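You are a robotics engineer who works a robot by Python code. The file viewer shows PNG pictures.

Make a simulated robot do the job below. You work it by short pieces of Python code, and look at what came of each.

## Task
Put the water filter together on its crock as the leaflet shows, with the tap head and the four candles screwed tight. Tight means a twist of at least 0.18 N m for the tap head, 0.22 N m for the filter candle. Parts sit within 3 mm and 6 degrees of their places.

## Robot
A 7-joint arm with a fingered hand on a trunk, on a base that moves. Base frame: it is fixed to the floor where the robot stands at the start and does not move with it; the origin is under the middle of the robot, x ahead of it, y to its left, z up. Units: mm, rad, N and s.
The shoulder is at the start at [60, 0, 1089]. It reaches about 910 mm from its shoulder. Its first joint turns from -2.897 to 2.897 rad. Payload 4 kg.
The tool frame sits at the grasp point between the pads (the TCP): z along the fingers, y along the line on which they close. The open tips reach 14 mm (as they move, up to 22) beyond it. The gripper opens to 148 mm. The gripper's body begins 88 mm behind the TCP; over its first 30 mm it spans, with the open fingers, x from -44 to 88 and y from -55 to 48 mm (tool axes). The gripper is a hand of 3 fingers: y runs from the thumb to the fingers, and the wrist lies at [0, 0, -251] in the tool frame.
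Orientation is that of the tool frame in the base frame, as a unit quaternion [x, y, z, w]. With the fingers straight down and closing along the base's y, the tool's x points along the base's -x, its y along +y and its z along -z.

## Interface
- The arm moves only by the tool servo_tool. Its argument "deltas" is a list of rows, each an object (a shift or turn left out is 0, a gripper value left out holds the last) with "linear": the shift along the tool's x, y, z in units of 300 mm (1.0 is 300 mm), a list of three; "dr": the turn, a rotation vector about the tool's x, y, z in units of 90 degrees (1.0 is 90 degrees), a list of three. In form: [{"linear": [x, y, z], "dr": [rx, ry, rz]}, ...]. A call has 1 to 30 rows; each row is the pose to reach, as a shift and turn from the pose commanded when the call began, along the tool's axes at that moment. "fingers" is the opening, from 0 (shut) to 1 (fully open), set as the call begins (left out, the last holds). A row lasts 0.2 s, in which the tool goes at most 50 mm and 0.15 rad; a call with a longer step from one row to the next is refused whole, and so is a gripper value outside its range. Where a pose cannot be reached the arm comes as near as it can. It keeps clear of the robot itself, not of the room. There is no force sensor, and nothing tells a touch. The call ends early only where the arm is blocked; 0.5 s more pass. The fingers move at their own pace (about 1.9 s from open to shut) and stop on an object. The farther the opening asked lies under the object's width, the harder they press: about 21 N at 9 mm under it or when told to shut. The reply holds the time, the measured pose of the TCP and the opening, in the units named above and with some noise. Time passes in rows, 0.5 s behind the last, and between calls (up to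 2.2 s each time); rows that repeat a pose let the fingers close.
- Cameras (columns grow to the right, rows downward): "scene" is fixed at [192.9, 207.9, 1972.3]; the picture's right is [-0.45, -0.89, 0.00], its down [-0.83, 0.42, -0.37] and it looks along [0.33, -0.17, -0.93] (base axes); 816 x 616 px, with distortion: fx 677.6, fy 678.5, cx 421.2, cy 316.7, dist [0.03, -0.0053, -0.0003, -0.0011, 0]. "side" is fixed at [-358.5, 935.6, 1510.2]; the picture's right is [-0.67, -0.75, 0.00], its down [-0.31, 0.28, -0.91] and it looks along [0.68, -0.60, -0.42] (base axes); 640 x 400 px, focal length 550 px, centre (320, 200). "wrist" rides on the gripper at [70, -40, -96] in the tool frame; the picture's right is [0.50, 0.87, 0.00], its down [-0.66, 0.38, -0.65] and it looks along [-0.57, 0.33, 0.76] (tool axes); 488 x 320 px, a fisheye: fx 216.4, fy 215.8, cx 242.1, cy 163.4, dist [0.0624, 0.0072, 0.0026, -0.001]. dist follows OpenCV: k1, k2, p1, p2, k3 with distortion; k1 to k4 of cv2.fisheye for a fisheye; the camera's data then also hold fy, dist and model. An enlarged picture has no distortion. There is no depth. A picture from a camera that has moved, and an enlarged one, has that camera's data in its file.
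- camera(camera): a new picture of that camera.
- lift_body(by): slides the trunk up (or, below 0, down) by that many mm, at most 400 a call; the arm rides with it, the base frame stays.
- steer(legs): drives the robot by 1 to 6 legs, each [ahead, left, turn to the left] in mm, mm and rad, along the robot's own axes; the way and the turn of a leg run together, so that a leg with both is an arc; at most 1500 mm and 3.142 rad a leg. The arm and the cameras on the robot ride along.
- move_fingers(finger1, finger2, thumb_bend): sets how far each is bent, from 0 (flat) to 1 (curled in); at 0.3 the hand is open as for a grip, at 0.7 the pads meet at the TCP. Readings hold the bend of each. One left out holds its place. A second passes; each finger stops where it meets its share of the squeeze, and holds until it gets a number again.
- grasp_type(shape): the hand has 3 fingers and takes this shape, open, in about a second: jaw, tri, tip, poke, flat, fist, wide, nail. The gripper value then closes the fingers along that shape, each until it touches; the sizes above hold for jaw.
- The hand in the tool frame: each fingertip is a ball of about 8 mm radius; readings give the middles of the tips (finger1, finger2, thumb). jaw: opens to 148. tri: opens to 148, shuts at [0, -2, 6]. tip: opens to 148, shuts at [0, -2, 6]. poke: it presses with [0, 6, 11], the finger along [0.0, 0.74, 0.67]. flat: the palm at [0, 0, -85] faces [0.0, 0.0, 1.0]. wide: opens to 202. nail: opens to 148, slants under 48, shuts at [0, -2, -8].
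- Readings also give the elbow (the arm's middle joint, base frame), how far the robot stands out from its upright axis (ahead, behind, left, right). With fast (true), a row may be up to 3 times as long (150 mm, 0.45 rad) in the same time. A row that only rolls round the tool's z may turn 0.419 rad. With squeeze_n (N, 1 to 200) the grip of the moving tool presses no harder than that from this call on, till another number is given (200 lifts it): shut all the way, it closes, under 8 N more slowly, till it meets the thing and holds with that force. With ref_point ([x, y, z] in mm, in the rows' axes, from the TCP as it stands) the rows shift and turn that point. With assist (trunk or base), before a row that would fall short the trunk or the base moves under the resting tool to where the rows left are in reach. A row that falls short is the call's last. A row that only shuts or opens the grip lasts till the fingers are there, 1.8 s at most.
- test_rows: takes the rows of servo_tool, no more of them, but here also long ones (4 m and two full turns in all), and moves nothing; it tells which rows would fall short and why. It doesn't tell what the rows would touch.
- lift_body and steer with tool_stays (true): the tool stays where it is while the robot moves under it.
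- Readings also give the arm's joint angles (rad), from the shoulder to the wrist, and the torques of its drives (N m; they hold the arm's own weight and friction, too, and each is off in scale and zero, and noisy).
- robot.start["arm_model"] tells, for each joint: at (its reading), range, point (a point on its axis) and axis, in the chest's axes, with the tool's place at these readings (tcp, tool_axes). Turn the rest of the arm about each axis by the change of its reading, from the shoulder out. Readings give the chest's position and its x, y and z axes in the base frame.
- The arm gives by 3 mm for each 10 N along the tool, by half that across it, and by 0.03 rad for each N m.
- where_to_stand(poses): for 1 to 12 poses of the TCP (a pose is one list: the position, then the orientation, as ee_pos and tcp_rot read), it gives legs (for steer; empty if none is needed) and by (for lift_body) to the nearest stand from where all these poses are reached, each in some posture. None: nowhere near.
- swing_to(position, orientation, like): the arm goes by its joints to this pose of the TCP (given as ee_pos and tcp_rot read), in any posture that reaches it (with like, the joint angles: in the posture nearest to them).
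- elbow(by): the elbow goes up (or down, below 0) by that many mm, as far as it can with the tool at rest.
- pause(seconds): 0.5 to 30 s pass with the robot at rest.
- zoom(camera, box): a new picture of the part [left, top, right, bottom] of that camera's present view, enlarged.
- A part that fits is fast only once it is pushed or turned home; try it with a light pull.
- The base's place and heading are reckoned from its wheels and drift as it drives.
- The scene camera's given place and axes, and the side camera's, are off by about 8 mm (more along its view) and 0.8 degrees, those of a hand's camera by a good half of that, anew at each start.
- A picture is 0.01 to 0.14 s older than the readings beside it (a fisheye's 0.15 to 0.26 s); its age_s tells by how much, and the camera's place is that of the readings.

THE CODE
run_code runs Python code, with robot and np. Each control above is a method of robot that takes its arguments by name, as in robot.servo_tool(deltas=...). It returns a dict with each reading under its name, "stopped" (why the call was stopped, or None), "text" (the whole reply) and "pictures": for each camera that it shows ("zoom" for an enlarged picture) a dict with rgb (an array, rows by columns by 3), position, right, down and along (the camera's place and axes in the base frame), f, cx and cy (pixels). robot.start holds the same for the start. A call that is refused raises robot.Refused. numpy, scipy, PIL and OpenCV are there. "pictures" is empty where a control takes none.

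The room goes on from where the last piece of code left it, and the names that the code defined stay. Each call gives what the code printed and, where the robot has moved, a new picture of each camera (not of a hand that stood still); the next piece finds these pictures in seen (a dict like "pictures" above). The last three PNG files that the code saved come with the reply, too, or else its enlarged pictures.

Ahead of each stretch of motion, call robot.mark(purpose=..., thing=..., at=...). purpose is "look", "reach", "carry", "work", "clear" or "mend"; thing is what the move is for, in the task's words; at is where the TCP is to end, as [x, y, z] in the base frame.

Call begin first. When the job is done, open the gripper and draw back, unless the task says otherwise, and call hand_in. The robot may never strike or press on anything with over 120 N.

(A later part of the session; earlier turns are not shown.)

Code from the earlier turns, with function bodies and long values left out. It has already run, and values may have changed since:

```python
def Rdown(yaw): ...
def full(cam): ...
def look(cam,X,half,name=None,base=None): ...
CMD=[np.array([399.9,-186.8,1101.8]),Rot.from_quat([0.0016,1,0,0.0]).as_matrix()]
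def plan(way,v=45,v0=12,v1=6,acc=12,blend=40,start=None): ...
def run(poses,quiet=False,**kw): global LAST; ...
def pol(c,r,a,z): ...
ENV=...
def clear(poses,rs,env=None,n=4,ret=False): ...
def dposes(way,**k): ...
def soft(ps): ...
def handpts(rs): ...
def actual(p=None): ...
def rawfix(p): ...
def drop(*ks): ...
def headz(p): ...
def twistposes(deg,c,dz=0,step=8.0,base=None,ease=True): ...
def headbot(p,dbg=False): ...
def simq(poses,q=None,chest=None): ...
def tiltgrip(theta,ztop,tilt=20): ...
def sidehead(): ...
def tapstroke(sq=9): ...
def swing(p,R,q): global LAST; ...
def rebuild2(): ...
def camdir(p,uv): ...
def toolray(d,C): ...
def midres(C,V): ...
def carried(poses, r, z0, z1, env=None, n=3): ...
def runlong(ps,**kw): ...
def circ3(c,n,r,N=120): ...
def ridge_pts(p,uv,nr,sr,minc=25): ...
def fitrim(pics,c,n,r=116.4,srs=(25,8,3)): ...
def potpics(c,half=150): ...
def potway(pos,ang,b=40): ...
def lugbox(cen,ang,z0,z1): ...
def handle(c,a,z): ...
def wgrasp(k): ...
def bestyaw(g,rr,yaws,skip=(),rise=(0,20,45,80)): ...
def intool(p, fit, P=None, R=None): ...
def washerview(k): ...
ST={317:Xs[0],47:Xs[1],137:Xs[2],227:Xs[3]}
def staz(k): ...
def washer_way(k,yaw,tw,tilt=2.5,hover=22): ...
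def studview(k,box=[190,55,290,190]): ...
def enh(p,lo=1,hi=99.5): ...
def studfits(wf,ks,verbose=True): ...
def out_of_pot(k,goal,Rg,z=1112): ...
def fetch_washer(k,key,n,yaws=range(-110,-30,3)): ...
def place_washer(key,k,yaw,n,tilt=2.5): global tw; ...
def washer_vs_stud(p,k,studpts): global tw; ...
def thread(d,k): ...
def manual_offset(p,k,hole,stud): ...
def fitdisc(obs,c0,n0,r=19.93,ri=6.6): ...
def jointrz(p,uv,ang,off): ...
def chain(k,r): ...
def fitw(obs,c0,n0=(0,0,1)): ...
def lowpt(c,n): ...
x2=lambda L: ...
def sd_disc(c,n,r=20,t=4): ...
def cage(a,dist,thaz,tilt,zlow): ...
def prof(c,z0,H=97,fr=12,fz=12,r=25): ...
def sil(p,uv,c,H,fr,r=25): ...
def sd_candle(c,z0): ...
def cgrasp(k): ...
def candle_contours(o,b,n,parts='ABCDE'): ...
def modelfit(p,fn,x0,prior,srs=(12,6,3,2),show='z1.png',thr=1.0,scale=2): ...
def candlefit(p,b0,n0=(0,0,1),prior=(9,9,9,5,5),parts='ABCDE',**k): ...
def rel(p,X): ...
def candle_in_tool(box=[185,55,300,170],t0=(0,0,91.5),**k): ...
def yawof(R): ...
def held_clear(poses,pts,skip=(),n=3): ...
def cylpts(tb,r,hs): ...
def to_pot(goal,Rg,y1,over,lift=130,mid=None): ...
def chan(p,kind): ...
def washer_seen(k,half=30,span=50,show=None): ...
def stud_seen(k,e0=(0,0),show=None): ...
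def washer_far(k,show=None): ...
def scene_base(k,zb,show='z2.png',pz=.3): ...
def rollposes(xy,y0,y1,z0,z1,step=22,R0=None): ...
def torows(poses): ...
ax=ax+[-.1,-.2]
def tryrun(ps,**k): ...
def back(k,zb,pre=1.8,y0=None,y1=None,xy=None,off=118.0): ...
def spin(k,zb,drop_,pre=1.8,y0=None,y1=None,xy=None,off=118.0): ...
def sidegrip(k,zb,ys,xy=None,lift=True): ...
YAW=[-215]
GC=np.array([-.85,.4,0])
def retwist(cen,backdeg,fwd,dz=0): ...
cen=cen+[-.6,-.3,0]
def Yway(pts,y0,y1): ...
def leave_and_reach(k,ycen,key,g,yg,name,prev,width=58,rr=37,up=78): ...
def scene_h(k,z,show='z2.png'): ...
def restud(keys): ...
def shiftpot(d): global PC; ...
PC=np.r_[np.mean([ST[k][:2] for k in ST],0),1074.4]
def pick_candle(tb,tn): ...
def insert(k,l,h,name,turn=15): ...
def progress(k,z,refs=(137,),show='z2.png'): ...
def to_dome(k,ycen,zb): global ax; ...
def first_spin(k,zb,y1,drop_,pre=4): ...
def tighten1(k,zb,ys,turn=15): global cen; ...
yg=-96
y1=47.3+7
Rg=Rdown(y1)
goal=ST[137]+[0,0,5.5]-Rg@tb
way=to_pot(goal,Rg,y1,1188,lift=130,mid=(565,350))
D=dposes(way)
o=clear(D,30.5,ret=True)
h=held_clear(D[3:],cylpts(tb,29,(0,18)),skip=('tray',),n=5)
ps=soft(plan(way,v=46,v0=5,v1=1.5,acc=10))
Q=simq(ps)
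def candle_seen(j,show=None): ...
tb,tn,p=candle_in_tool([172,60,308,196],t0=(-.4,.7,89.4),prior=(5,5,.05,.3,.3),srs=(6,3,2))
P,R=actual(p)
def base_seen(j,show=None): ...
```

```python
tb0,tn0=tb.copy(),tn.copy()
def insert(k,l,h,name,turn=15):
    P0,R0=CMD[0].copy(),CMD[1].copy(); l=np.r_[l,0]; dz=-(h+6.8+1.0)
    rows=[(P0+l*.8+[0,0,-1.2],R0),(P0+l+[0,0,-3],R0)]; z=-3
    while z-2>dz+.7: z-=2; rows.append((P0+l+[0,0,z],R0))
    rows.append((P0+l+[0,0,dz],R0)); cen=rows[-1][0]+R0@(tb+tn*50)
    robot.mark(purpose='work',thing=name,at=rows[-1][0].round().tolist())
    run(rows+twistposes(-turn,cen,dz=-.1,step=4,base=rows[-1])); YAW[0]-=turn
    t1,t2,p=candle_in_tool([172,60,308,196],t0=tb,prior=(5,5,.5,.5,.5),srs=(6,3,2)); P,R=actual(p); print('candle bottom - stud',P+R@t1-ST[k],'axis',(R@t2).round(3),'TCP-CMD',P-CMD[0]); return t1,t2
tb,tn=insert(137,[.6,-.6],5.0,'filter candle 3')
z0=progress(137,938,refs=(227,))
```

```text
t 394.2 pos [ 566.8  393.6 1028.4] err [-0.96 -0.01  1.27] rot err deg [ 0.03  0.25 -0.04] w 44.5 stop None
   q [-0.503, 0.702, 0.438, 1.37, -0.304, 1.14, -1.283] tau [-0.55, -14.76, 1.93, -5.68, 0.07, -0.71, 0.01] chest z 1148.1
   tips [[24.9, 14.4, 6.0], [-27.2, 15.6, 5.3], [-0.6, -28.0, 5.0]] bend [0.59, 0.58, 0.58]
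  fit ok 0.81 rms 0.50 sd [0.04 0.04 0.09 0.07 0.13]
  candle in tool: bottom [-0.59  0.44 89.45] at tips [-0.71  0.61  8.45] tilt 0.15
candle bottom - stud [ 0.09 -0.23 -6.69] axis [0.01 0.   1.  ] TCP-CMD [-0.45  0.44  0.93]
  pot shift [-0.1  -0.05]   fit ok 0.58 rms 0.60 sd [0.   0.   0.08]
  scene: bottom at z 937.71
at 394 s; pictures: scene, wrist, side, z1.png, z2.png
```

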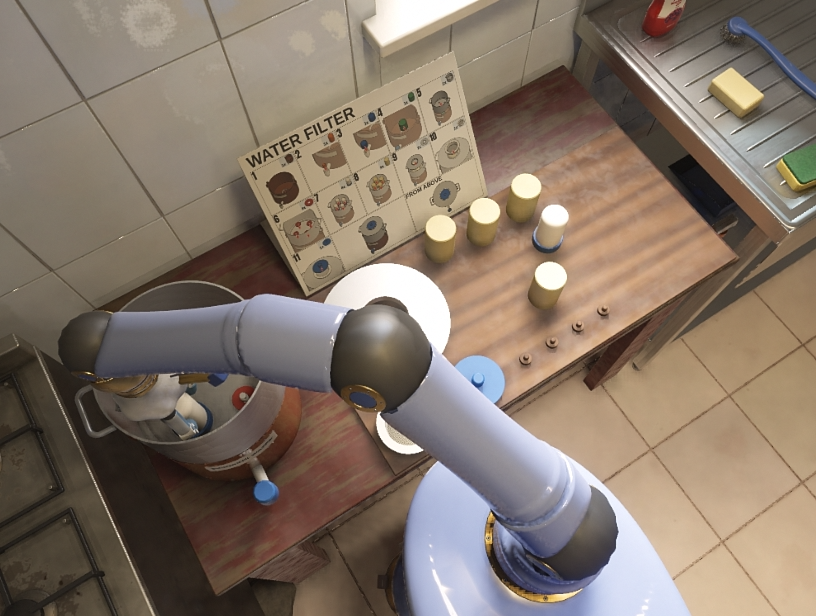

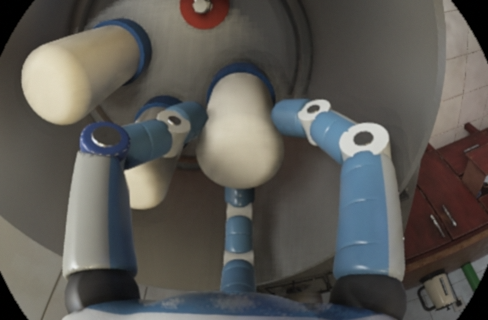

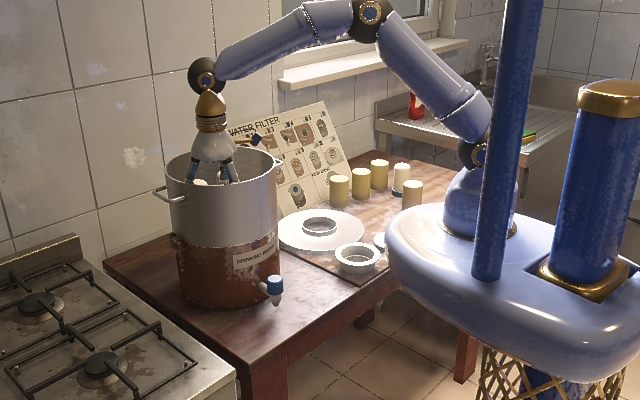

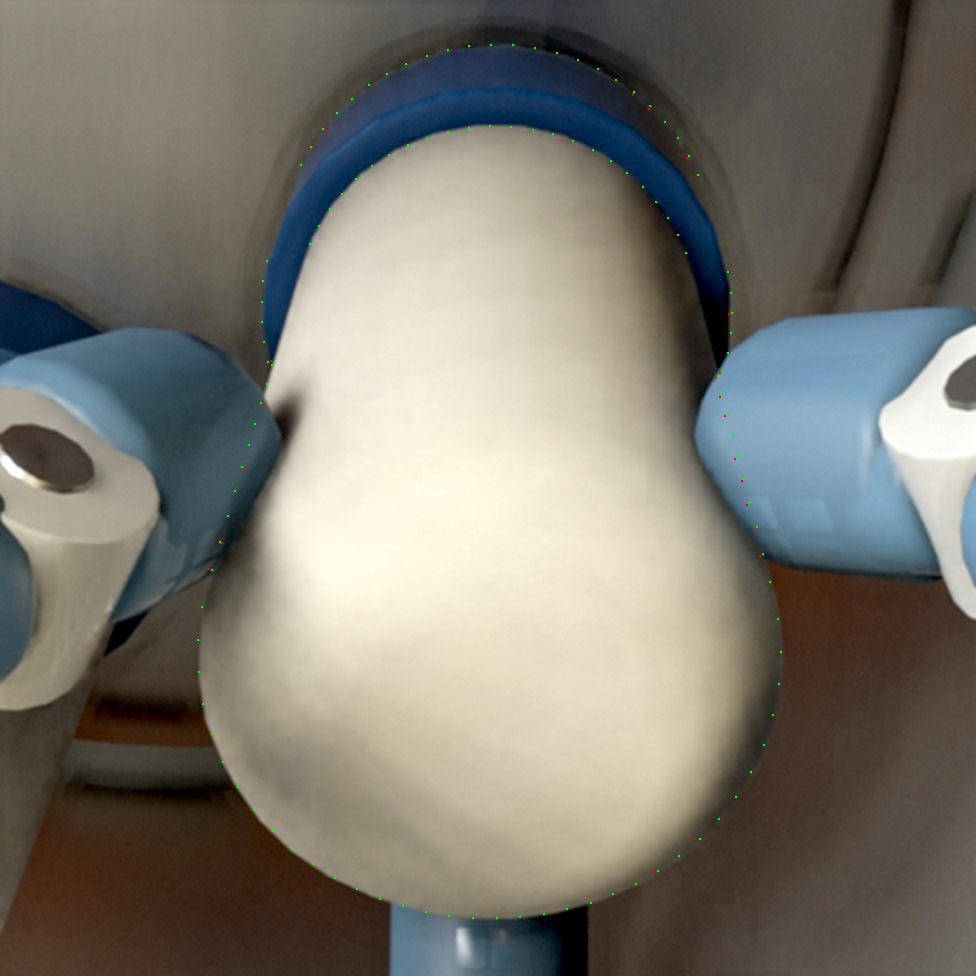

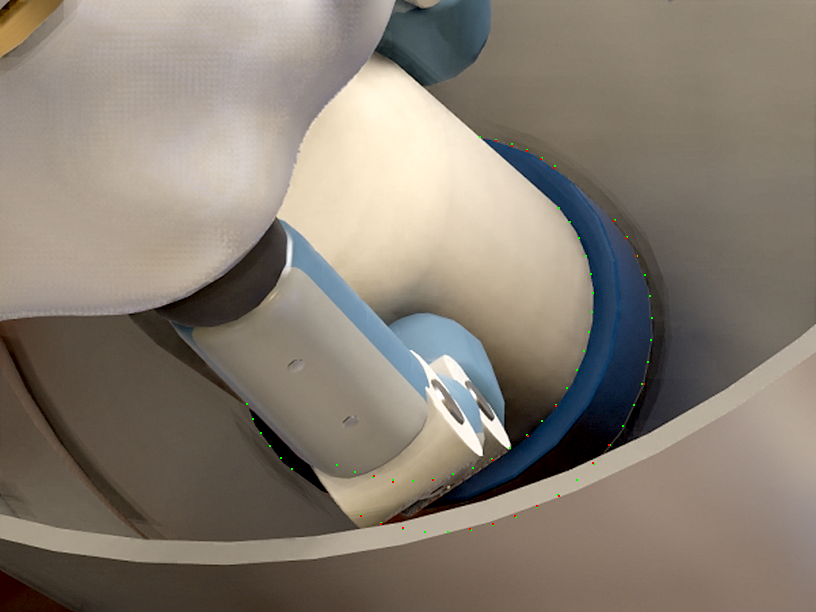

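```python
to_dome(137,47.3,938.3)
Q=simq(rollposes(ax,47.3,-222,1053,1052)); Q2=simq(rollposes(ax,-222,130,1053,1052),q=Q[-1,:7]); print(Q[-1,6],Q2[-1,6]); assert abs(Q[-1,6])<2.88 and abs(Q2[-1,6])<2.88
Y0,Y1=130,-222
z0=progress(137,938,refs=(227,))
first_spin(137,938.6,Y1,1.35)
r=back(137,936.6,pre=4,off=119); print(r['joint torques'],np.array(r['ee_pos'])-CMD[0]); YAW[0]=Y0
z1=progress(137,936.5,refs=(227,)); print('drop',z0-z1)
```

```text
axis - stud [ 0.74 -0.74]
q min [-1.1   0.64 -0.52  1.33 -0.29  1.17 -1.25] 
q max [-0.51  0.7   0.44  1.33  0.35  1.21  2.85  0.  ] 
max step [0.05 0.01 0.08 0.   0.05 0.01 0.33]
q min [-1.07  0.64 -0.48  1.33 -0.54  1.17 -2.72] 
q max [-0.32  0.77  0.78  1.33  0.32  1.26  2.68  0.  ] 
max step [0.05 0.02 0.08 0.   0.06 0.02 0.35]
2.8543328066312803 -2.7214884632447482
  pot shift [-0.1  -0.04]   fit ok 0.80 rms 0.50 sd [0.   0.02 0.07]
  scene: bottom at z 937.00
t 400.8 err [-1.1 -1.4  5. ] tau [-0.46, -11.04, -1.31, -4.18, 0.11, -0.52, 0.04] q7 2.843 tips [[14.8, 8.4, 5.5], [-15.1, 8.4, 6.3], [-0.2, -16.8, 5.1]]
[0.06, -10.67, 1.7, -3.28, -0.25, 0.0, 0.0] [-1.23 -1.11  4.4 ]
  pot shift [-0.08 -0.01]   fit ok 0.80 rms 0.50 sd [0.   0.02 0.06]
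  scene: bottom at z 935.79
drop 1.2111936650408097
at 405 s; pictures: scene, wrist, side, z2.png
```

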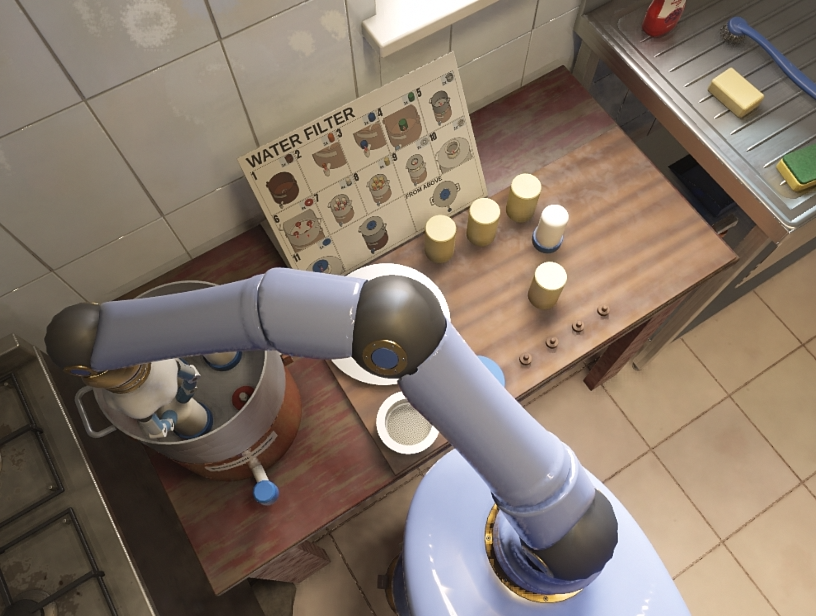

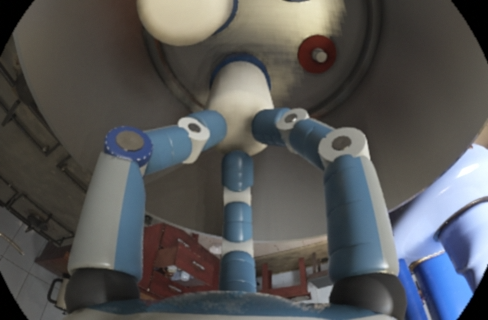

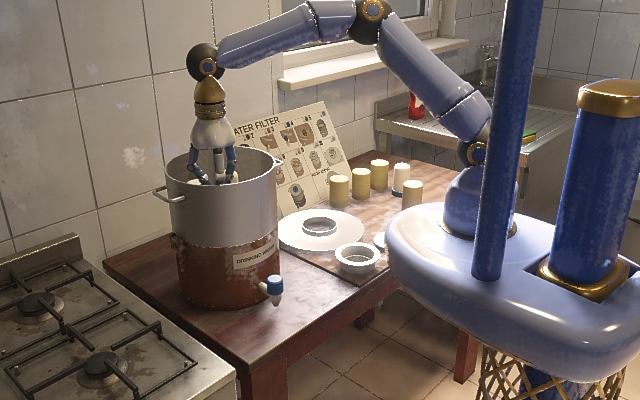

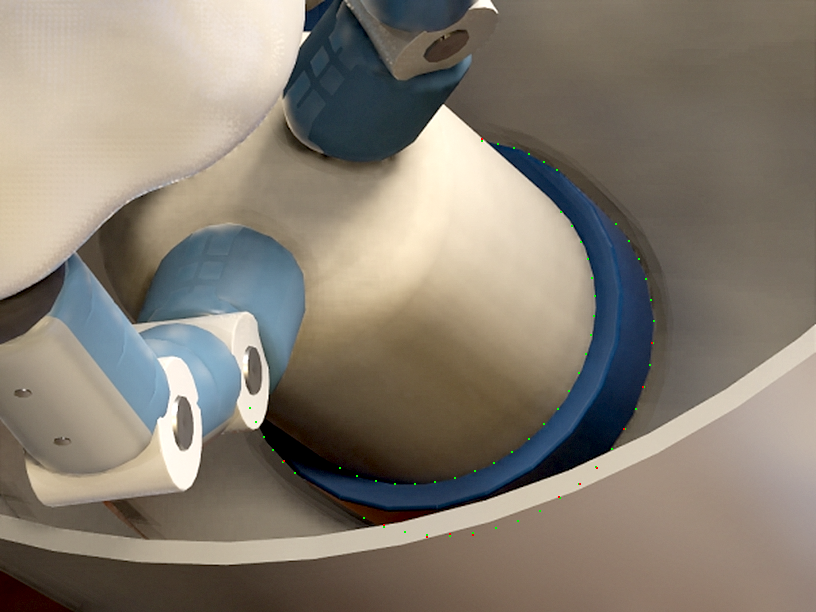

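```python
spin(137,936.6,1.75,pre=4,off=119)
r=back(137,934.85,pre=4,off=119); z2=progress(137,934.1,refs=(227,)); print('drop',z1-z2)
r=spin(137,934.85,1.75,pre=4,off=119); YAW[0]=Y1
z3=progress(137,z2-1.7,refs=(227,)); print('drop',z2-z3)
```

```text
t 408.9 err [-2.  -1.   4.1] tau [-0.53, -11.51, -1.36, -4.46, 0.31, -0.71, -0.04] q7 2.833 tips [[14.8, 8.9, 5.6], [-16.0, 8.8, 5.6], [0.4, -16.7, 5.6]]
  pot shift [-0.07 -0.  ]   fit ok 0.77 rms 0.53 sd [0.   0.02 0.07]
  scene: bottom at z 934.37
drop 1.4201836881577492
t 417.1 err [-1.3 -1.8  3.2] tau [0.54, -10.57, -1.35, -3.2, -0.12, -0.42, 0.02] q7 2.82 tips [[15.0, 8.0, 5.4], [-15.4, 9.0, 6.0], [0.4, -16.7, 5.6]]
  pot shift unseen   fit ok 0.68 rms 0.66 sd [0.   0.   0.08]
  scene: bottom at z 933.76
drop 0.603359949389187
at 417 s; pictures: scene, wrist, side, z2.png
```

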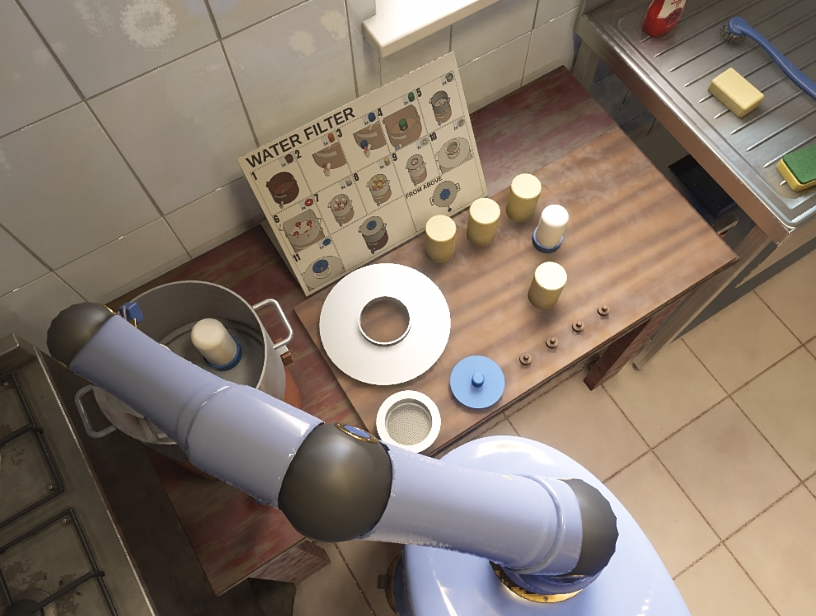

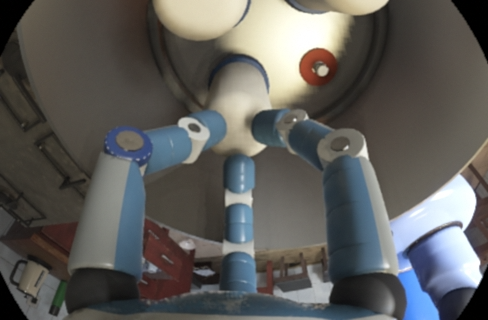

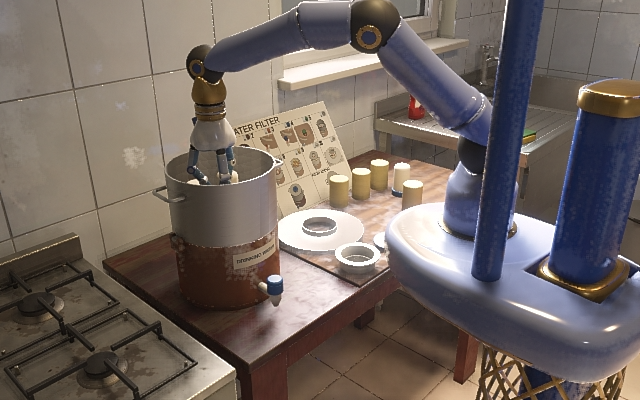

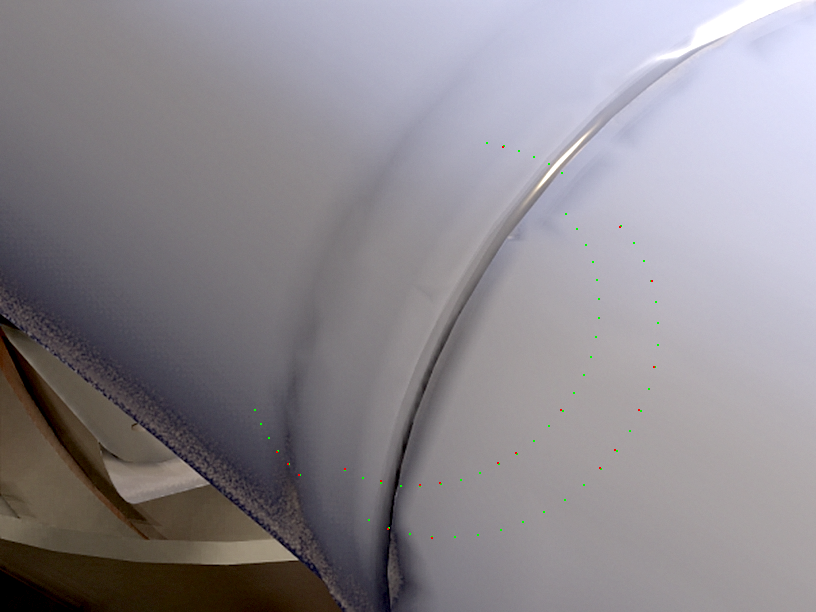

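```python
r=back(137,933.2,pre=4,off=119); print(r['joint torques'],np.array(r['ee_pos'])-CMD[0]); YAW[0]=Y0
z3=progress(137,z2-1.6,refs=(227,)); print('drop',z2-z3,'total',z0-z3)
```

```text
[-0.17, -10.35, 1.66, -3.26, -0.25, -0.07, 0.03] [-2.23  0.29  3.6 ]
  pot shift [-0.06 -0.04]   fit ok 0.75 rms 0.50 sd [0.   0.02 0.07]
  scene: bottom at z 932.58
drop 1.7850531636696587 total 4.416430516868218
at 421 s; pictures: scene, wrist, side, z2.png
```

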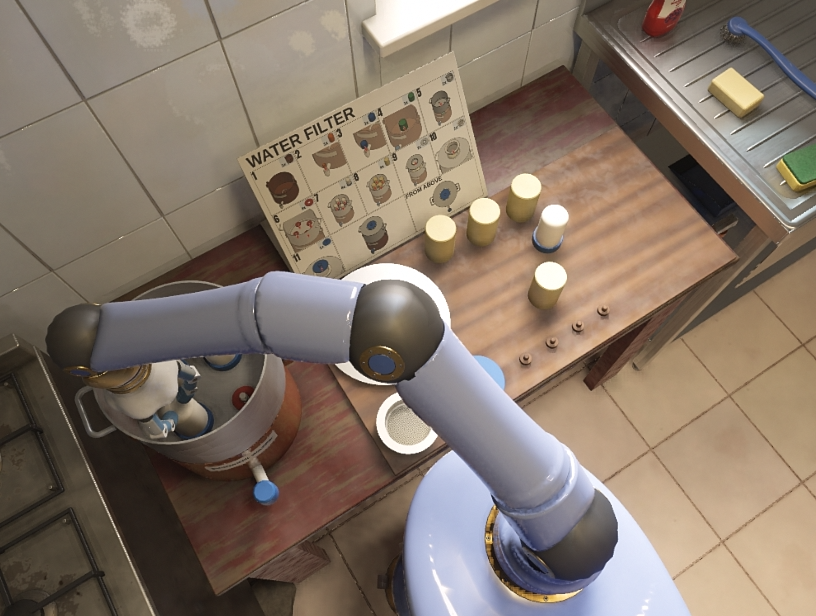

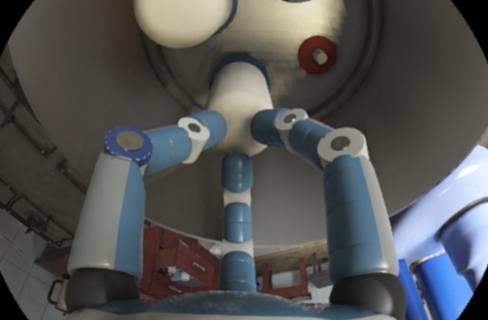

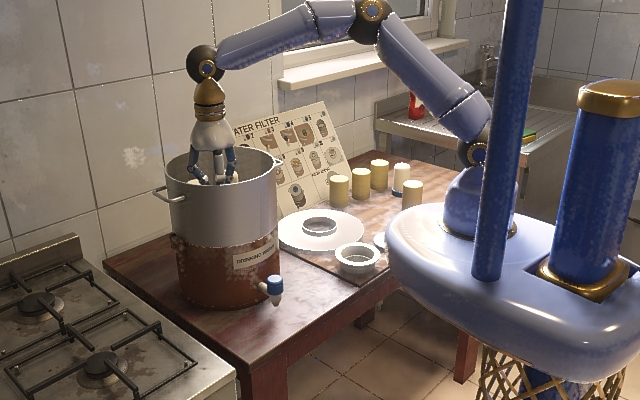

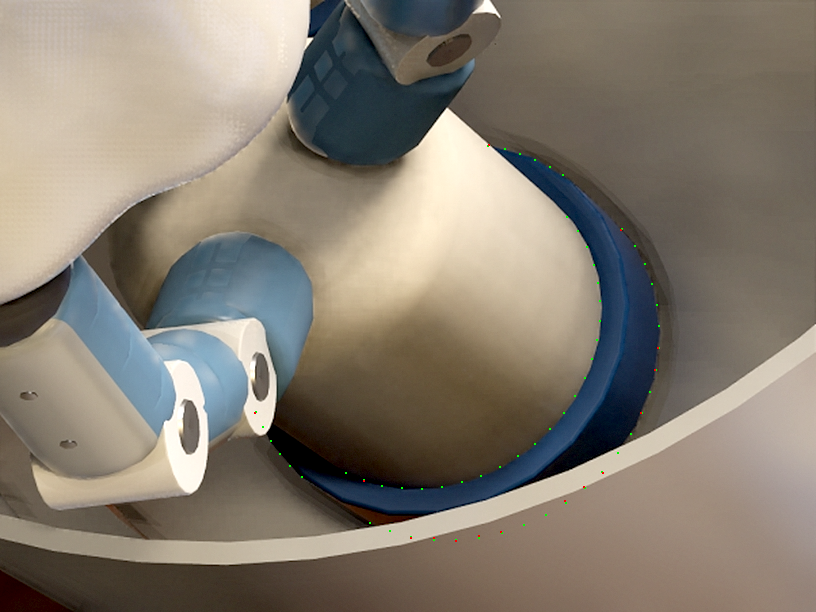

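```python
r=spin(137,933.1,1.1,pre=4,off=119,y1=-186.7); YAW[0]=-186.7
r=tighten1(137,932,-186.7)
```

```text
t 424.9 err [-0.3 -2.5  3.4] tau [-0.26, -10.42, -0.72, -4.04, 0.5, -0.88, 0.11] q7 2.257 tips [[15.4, 8.7, 6.0], [-15.8, 10.7, 7.0], [0.4, -16.7, 5.6]]
[(1.8, 'pot2', 'f2p', 0), (12.5, 'ha', 'f2m', 0)]
  fit ok 0.84 rms 0.52 sd [0.04 0.03 0.08 0.11 0.05]
  candle in tool: bottom [ 0.59 -0.62 90.89] at tips [ 0.19 -0.57  9.89] tilt 0.28
t 428.6 pos [ 567.9  395.2 1022.8] err [-0.44  0.4  -1.  ] rot err deg [-0.09  0.13  0.72] w 45.3 stop None
   q [-1.087, 0.724, -0.497, 1.368, 0.356, 1.14, 2.48] tau [1.66, -15.04, -3.53, -5.41, -0.44, -0.41, 0.32] chest z 1148.6
   tips [[26.2, 13.2, 5.2], [-24.8, 16.7, 5.1], [0.1, -28.9, 4.5]] bend [0.59, 0.58, 0.58]
at 429 s; pictures: scene, wrist, side, z1.png
```

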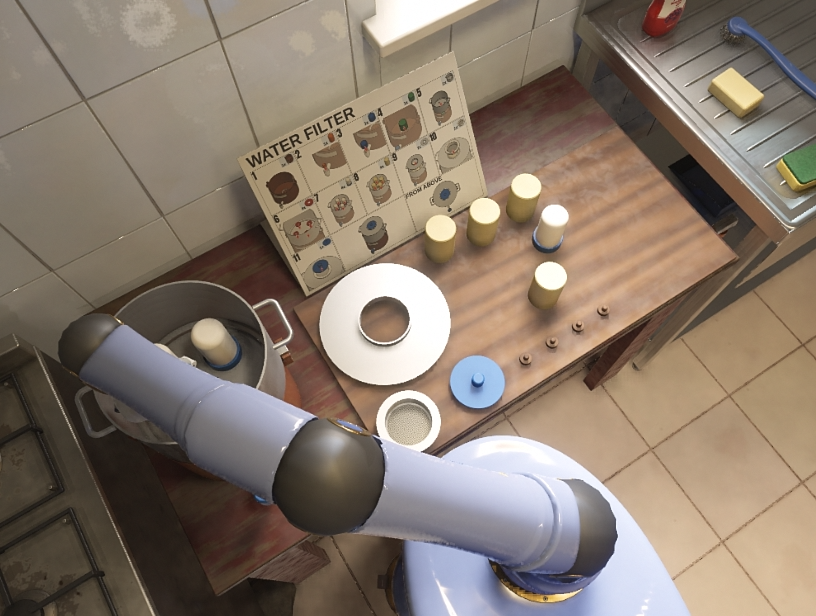

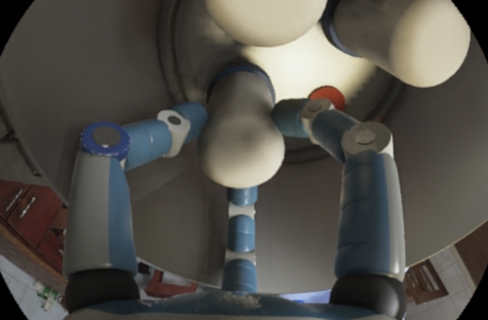

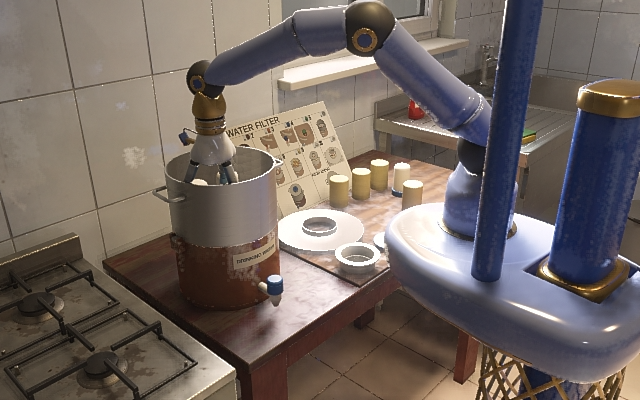

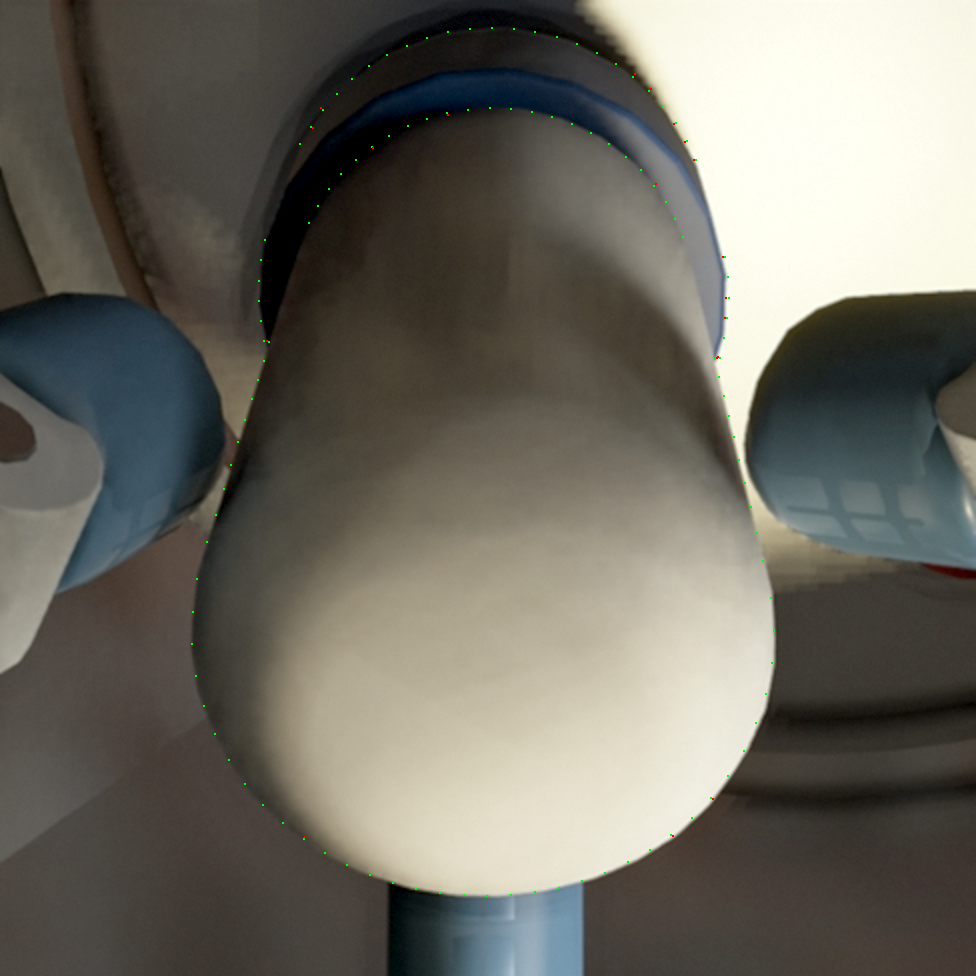

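```python
r=retwist(cen,16,13,dz=0); print(YAW)
```

```text
t 431.9 pos [ 567.2  394.2 1023. ] err [-1.13 -0.65 -0.8 ] rot err deg [-0.23  0.04  0.64] w 45.7 stop None
   q [-1.08, 0.721, -0.483, 1.37, 0.344, 1.136, 2.436] tau [0.43, -16.97, -2.2, -6.62, 0.41, -0.35, 0.37] chest z 1148.5
   tips [[26.1, 10.7, 5.1], [-22.9, 17.6, 5.3], [0.2, -29.9, 5.2]] bend [0.59, 0.58, 0.58]
[-198.7]
at 432 s; pictures: scene, wrist, side
```

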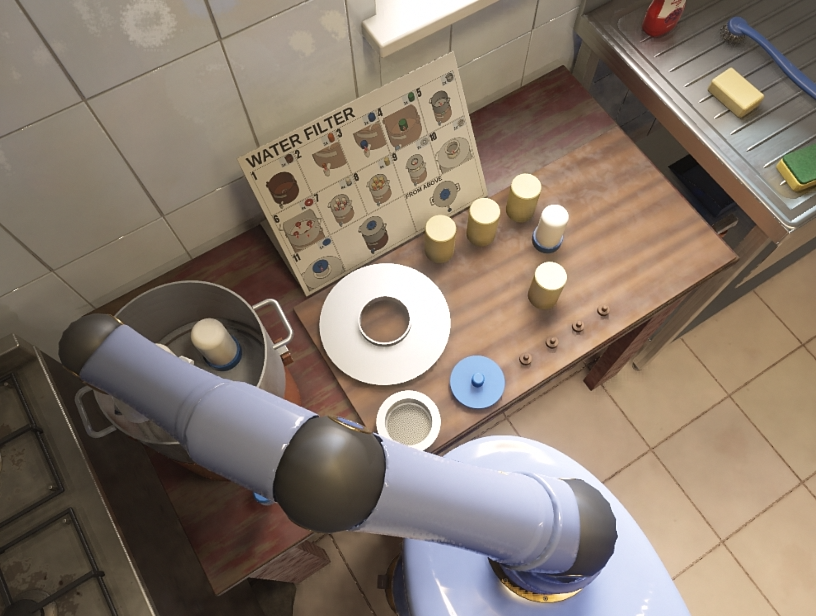

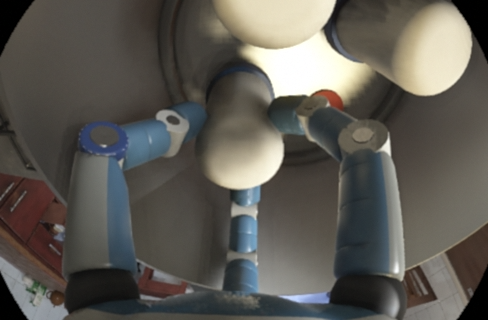

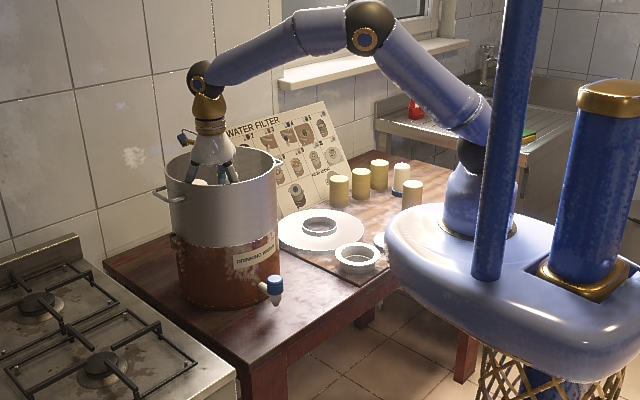

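```python
ENV['on137']=sd_candle(ST[137],932)
bestyaw(cgrasp('c3'),36,range(-130,-60,3),skip=('tray','c3'))
yg=-92
def leave_and_reach(k,ycen,key,g,yg,name,prev,width=58,rr=37,up=78,mid=(575,150,1120)):
    P,R=CMD[0].copy(),CMD[1].copy(); y0=YAW[0]; inw=pol((0,0),-1,staz(k),0)
    robot.mark(purpose='clear',thing=prev,at=(P+[0,0,up]).round().tolist())
    a=[(P+[0,0,0],Rdown(y0+.6*(ycen-y0))),(P+[0,0,5]+inw*.5,Rdown(ycen)),(P+[0,0,18]+inw*1.5,Rdown(ycen))]
    sv=[CMD[0].copy(),CMD[1].copy()]; CMD[0],CMD[1]=a[-1][0].copy(),a[-1][1].copy()
    try:
        way=Yway([(P+[0,0,up+22]+inw*12,0.02,35),(mid,.5,90),(g+[0,12,115],.97,55),(g+[0,0,35],1,15)],ycen,yg)+[(g,Rdown(yg))]
        env={k_:v for k_,v in ENV.items() if k_ not in (key,'tray')}
        o=clear(dposes(way),rr,env=env,ret=True); print(o[:4]); assert o[0][0]>1.5
        ps=soft(plan(way,v=48,v0=22,v1=2,acc=13))
    finally: CMD[0],CMD[1]=sv
    Q=simq(a+ps); assert Q[:,7].max()<1 and np.abs(Q[:,6]).max()<2.95; print(len(ps))
    if len(a+ps)<=30:
        robot.mark(purpose='reach',thing=name,at=g.round().tolist()); run(a+ps,fingers=width/148,squeeze_n=14)
    else:
        run(a,fingers=width/148,squeeze_n=14,quiet=True); robot.mark(purpose='reach',thing=name,at=g.round().tolist()); run(ps)
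    YAW[0]=yg
leave_and_reach(137,-192.7,'c3',cgrasp('c3')-Rdown(yg)@GC,yg,'filter candle 4','filter candle 3',width=56,rr=36,up=90,mid=(585,130,1125))
tb,tn,p=candle_in_tool([178,60,302,190],prior=(5,5,2,.2,.2))
zs_=look('scene',PC-[0,0,120],120,'z2.png'); restud((227,))
for k in (47,317,137):
    sc2=look('scene',ST[k]+[0,0,45],70); bb,nn=candlefit(sc2,np.r_[ST[k][:2],932],prior=(3,3,.2,1,1),show=None); print('candle',k,bb-np.r_[ST[k][:2],932],nn.round(3))
```

```text
[(33.7, -82, 'sl3', 'f1d'), (31.8, -85, 'sl3', 'f0d'), (31.6, -79, 'sl3', 'f1d')]
[(5.2, 'on137', 'f1d', 0), (7.6, 'pot2', 'f2p', 0), (19.5, 'ha', 'f2d', 0), (26.0, 'on47', 'f0d', 0)]
q min [-1.07  0.25 -0.53  1.23  0.13  0.92 -0.77] 
q max [ 0.43  1.02 -0.32  1.81  0.34  1.37  2.39  0.  ] 
max step [0.12 0.1  0.03 0.14 0.04 0.1  0.23]
24
t 437.6 pos [ 655.8 -314.2  876.1] err [ 0.96 -0.17 -0.6 ] rot err deg [ 0.16 -0.16 -0.11] w 55.1 stop None
   q [0.414, 1.021, -0.333, 1.251, 0.358, 0.925, -0.78] tau [0.16, -18.06, -1.71, -5.09, -0.03, -0.04, 0.01] chest z 1147.6
   tips [[30.7, 18.3, 6.0], [-31.5, 18.0, 6.3], [-0.1, -35.2, 5.6]] bend [0.55, 0.55, 0.55]
  fit ok 0.92 rms 0.43 sd [0.03 0.03 0.05 0.06 0.07]
  candle in tool: bottom [-0.83 -1.04 90.36] at tips [-0.86 -0.81  9.36] tilt 0.17
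227 [0.06 0.08 0.  ] 4.96 0.975
  fit ok 0.88 rms 0.42 sd [0.06 0.04 0.08 0.08 0.07]
candle 47 [-0.34  0.06  0.  ] [0.01 0.   1.  ]
  fit ok 0.85 rms 0.44 sd [0.06 0.04 0.08 0.08 0.06]
candle 317 [-0.32  0.2   0.01] [0.01 0.   1.  ]
  fit ok 0.85 rms 0.51 sd [0.05 0.04 0.08 0.09 0.08]
candle 137 [-0.47  0.08  0.01] [0.01 0.   1.  ]
at 438 s; pictures: scene, wrist, side, z1.png, z2.png
```

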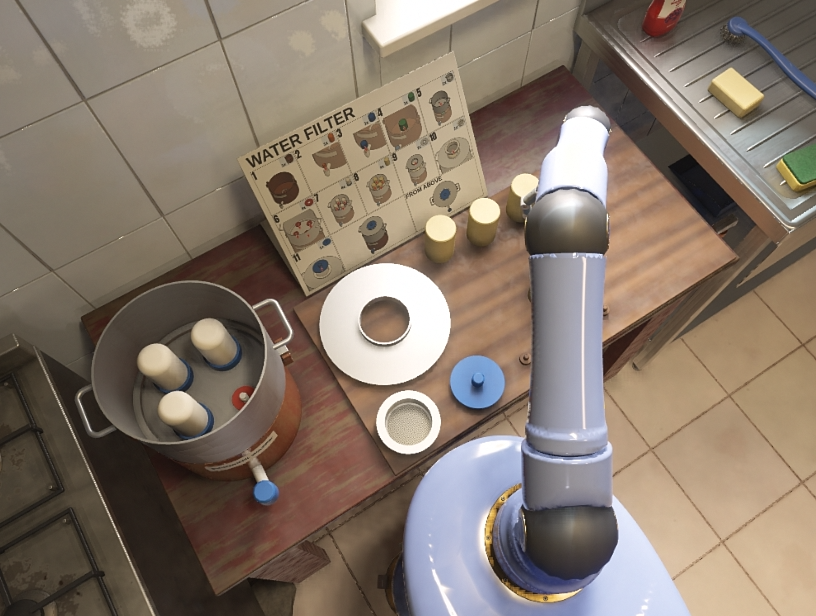

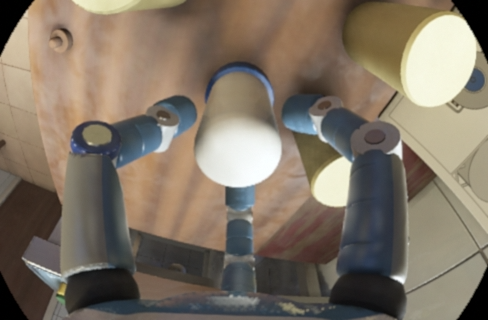

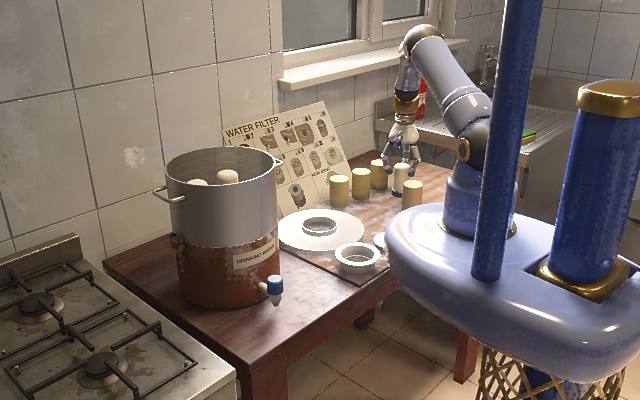

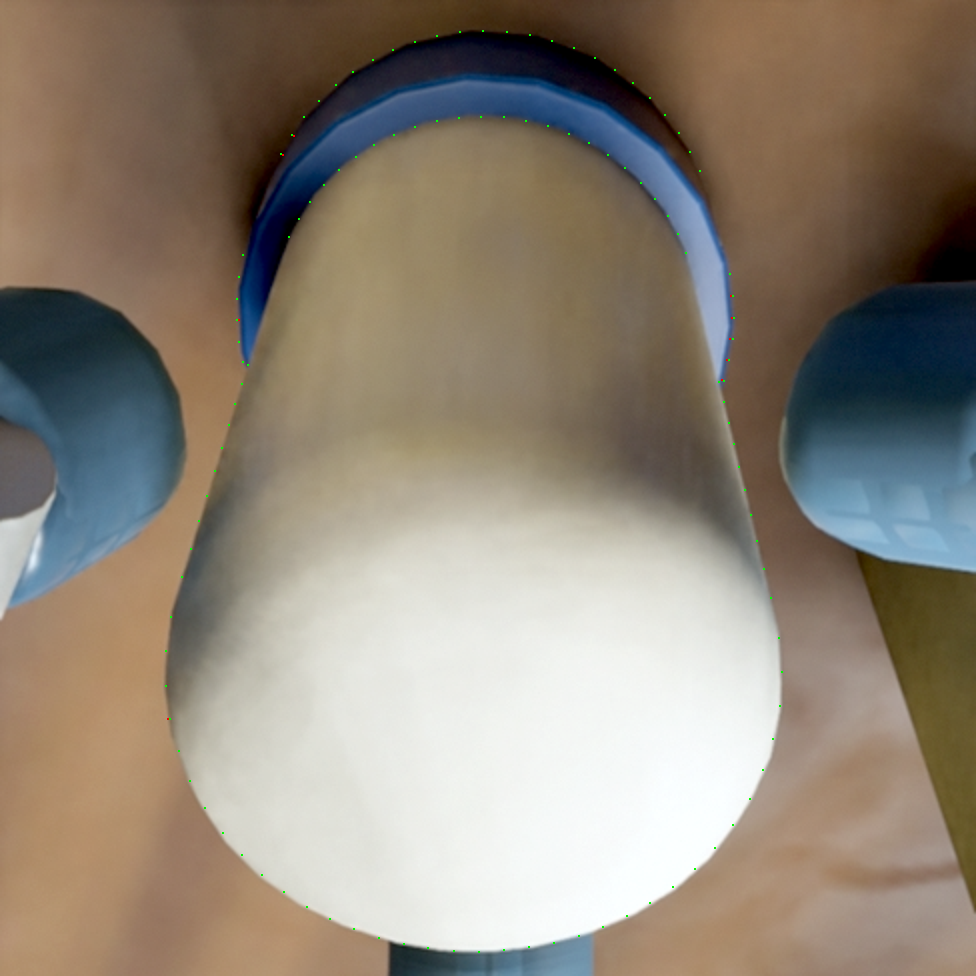

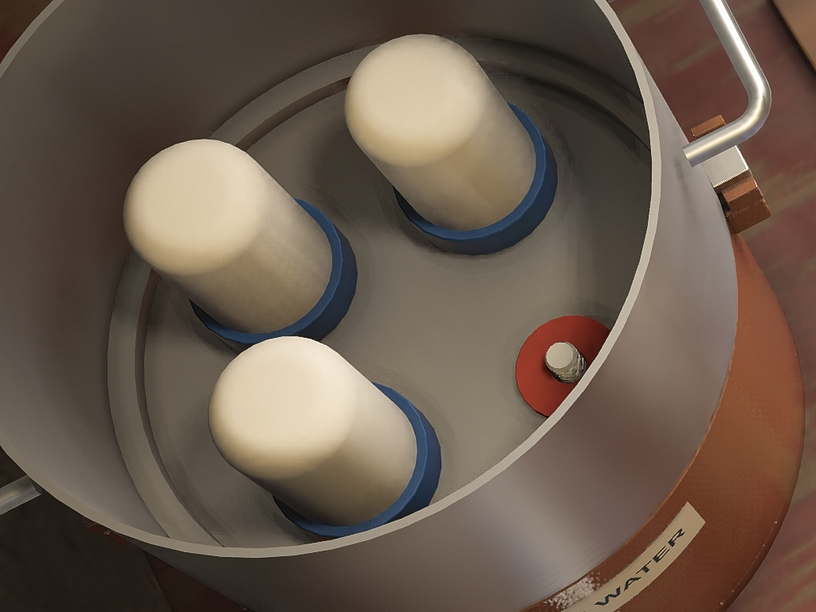

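```python
tb,tn,p=pick_candle(tb,tn); drop('c3')
y1=-102.7+7; Rg=Rdown(y1); goal=ST[227]+[0,0,5.5]-Rg@tb
way=to_pot(goal,Rg,y1,1186,lift=130,mid=(572,312)); way[1]=((570,90,1192),way[1][1],110)
D=dposes(way); o=clear(D,30.5,ret=True); print(o[:4]); h=held_clear(D[3:],cylpts(tb,29,(0,18)),skip=('tray',),n=6); print(h)
ps=soft(plan(way,v=46,v0=5,v1=1.5,acc=10)); print(len(ps)); Q=simq(ps)
assert o[0][0]>2 and h[0][0]>10 and Q[:,7].max()<1 and np.hypot(*tb[:2])<3
robot.mark(purpose='carry',thing='filter candle 4',at=(ST[227]+[0,0,84]).round().tolist())
run(ps); YAW[0]=y1
tb,tn,p=candle_in_tool([172,60,308,196],t0=tb,prior=(5,5,.3,.5,.5),srs=(8,4,2)); P,R=actual(p); print('candle bottom - stud',P+R@tb-ST[227],'axis',(R@tn).round(3),'TCP-CMD',P-CMD[0])
base_seen(317,'z2.png'); base_seen(47,'z3.png')
b=scene_base(227,ST[227][2]+5,show=None)
```

```text
width 44.5
  fit ok 0.90 rms 0.50 sd [0.04 0.04 0.09 0.08 0.12]
  candle in tool: bottom [-0.71  0.04 89.01] at tips [-0.66  0.57  8.01] tilt 0.38
[(3.5, 'pot2', 'f2p', 60), (20.7, 'hb', 'f1d', 60), (24.4, 'on137', 'f0d', 60), (29.0, 'sl3', 'f0d', 0)]
[(20.8, 'wa227', 57), (22.3, 'floor', 57), (22.3, 'step', 57), (23.6, 'st227', 57), (23.7, 'pot2', 47), (24.3, 'on137', 57)]
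26
q min [-0.71  0.13 -0.41  1.25  0.03  0.94 -0.78] 
q max [ 0.41  1.   -0.07  1.75  0.35  1.41  0.73  0.  ] 
max step [0.09 0.11 0.05 0.12 0.04 0.1  0.12]
t 444.4 pos [ 569.1  314.1 1039.6] err [-1.14  0.47 -0.21] rot err deg [-0.08 -0.08 -0.14] w 43.8 stop None
   q [-0.721, 0.506, -0.082, 1.606, 0.044, 1.031, 0.726] tau [0.31, -15.08, -0.3, -5.91, -0.01, -0.03, -0.05] chest z 1149.7
   tips [[25.3, 16.4, 4.8], [-27.1, 16.9, 5.3], [-0.5, -27.1, 4.6]] bend [0.58, 0.57, 0.59]
  fit ok 0.83 rms 0.54 sd [0.04 0.05 0.09 0.08 0.14]
  candle in tool: bottom [-0.01  0.53 88.85] at tips [-0.47  1.69  7.86] tilt 0.89
candle bottom - stud [-0.91  0.78  5.7 ] axis [ 0.01 -0.    1.  ] TCP-CMD [-1.62  0.48  0.04]
  fit ok 0.63 rms 0.52 sd [0.04 0.03 0.02 0.02 0.02]
  base 317 seen off by [-0.56 -0.67  0.  ]
  fit ok 0.68 rms 0.53 sd [0.04 0.03 0.02 0.02 0.02]
  base 47 seen off by [-0.15 -0.25  0.  ]
  fit ok 0.60 rms 0.58 sd [0.05 0.03 0.12 0.08 0.09]
  scene: bottom - stud [0.6  0.64 5.01]
at 444 s; pictures: scene, wrist, side, z1.png, z2.png, z3.png
```

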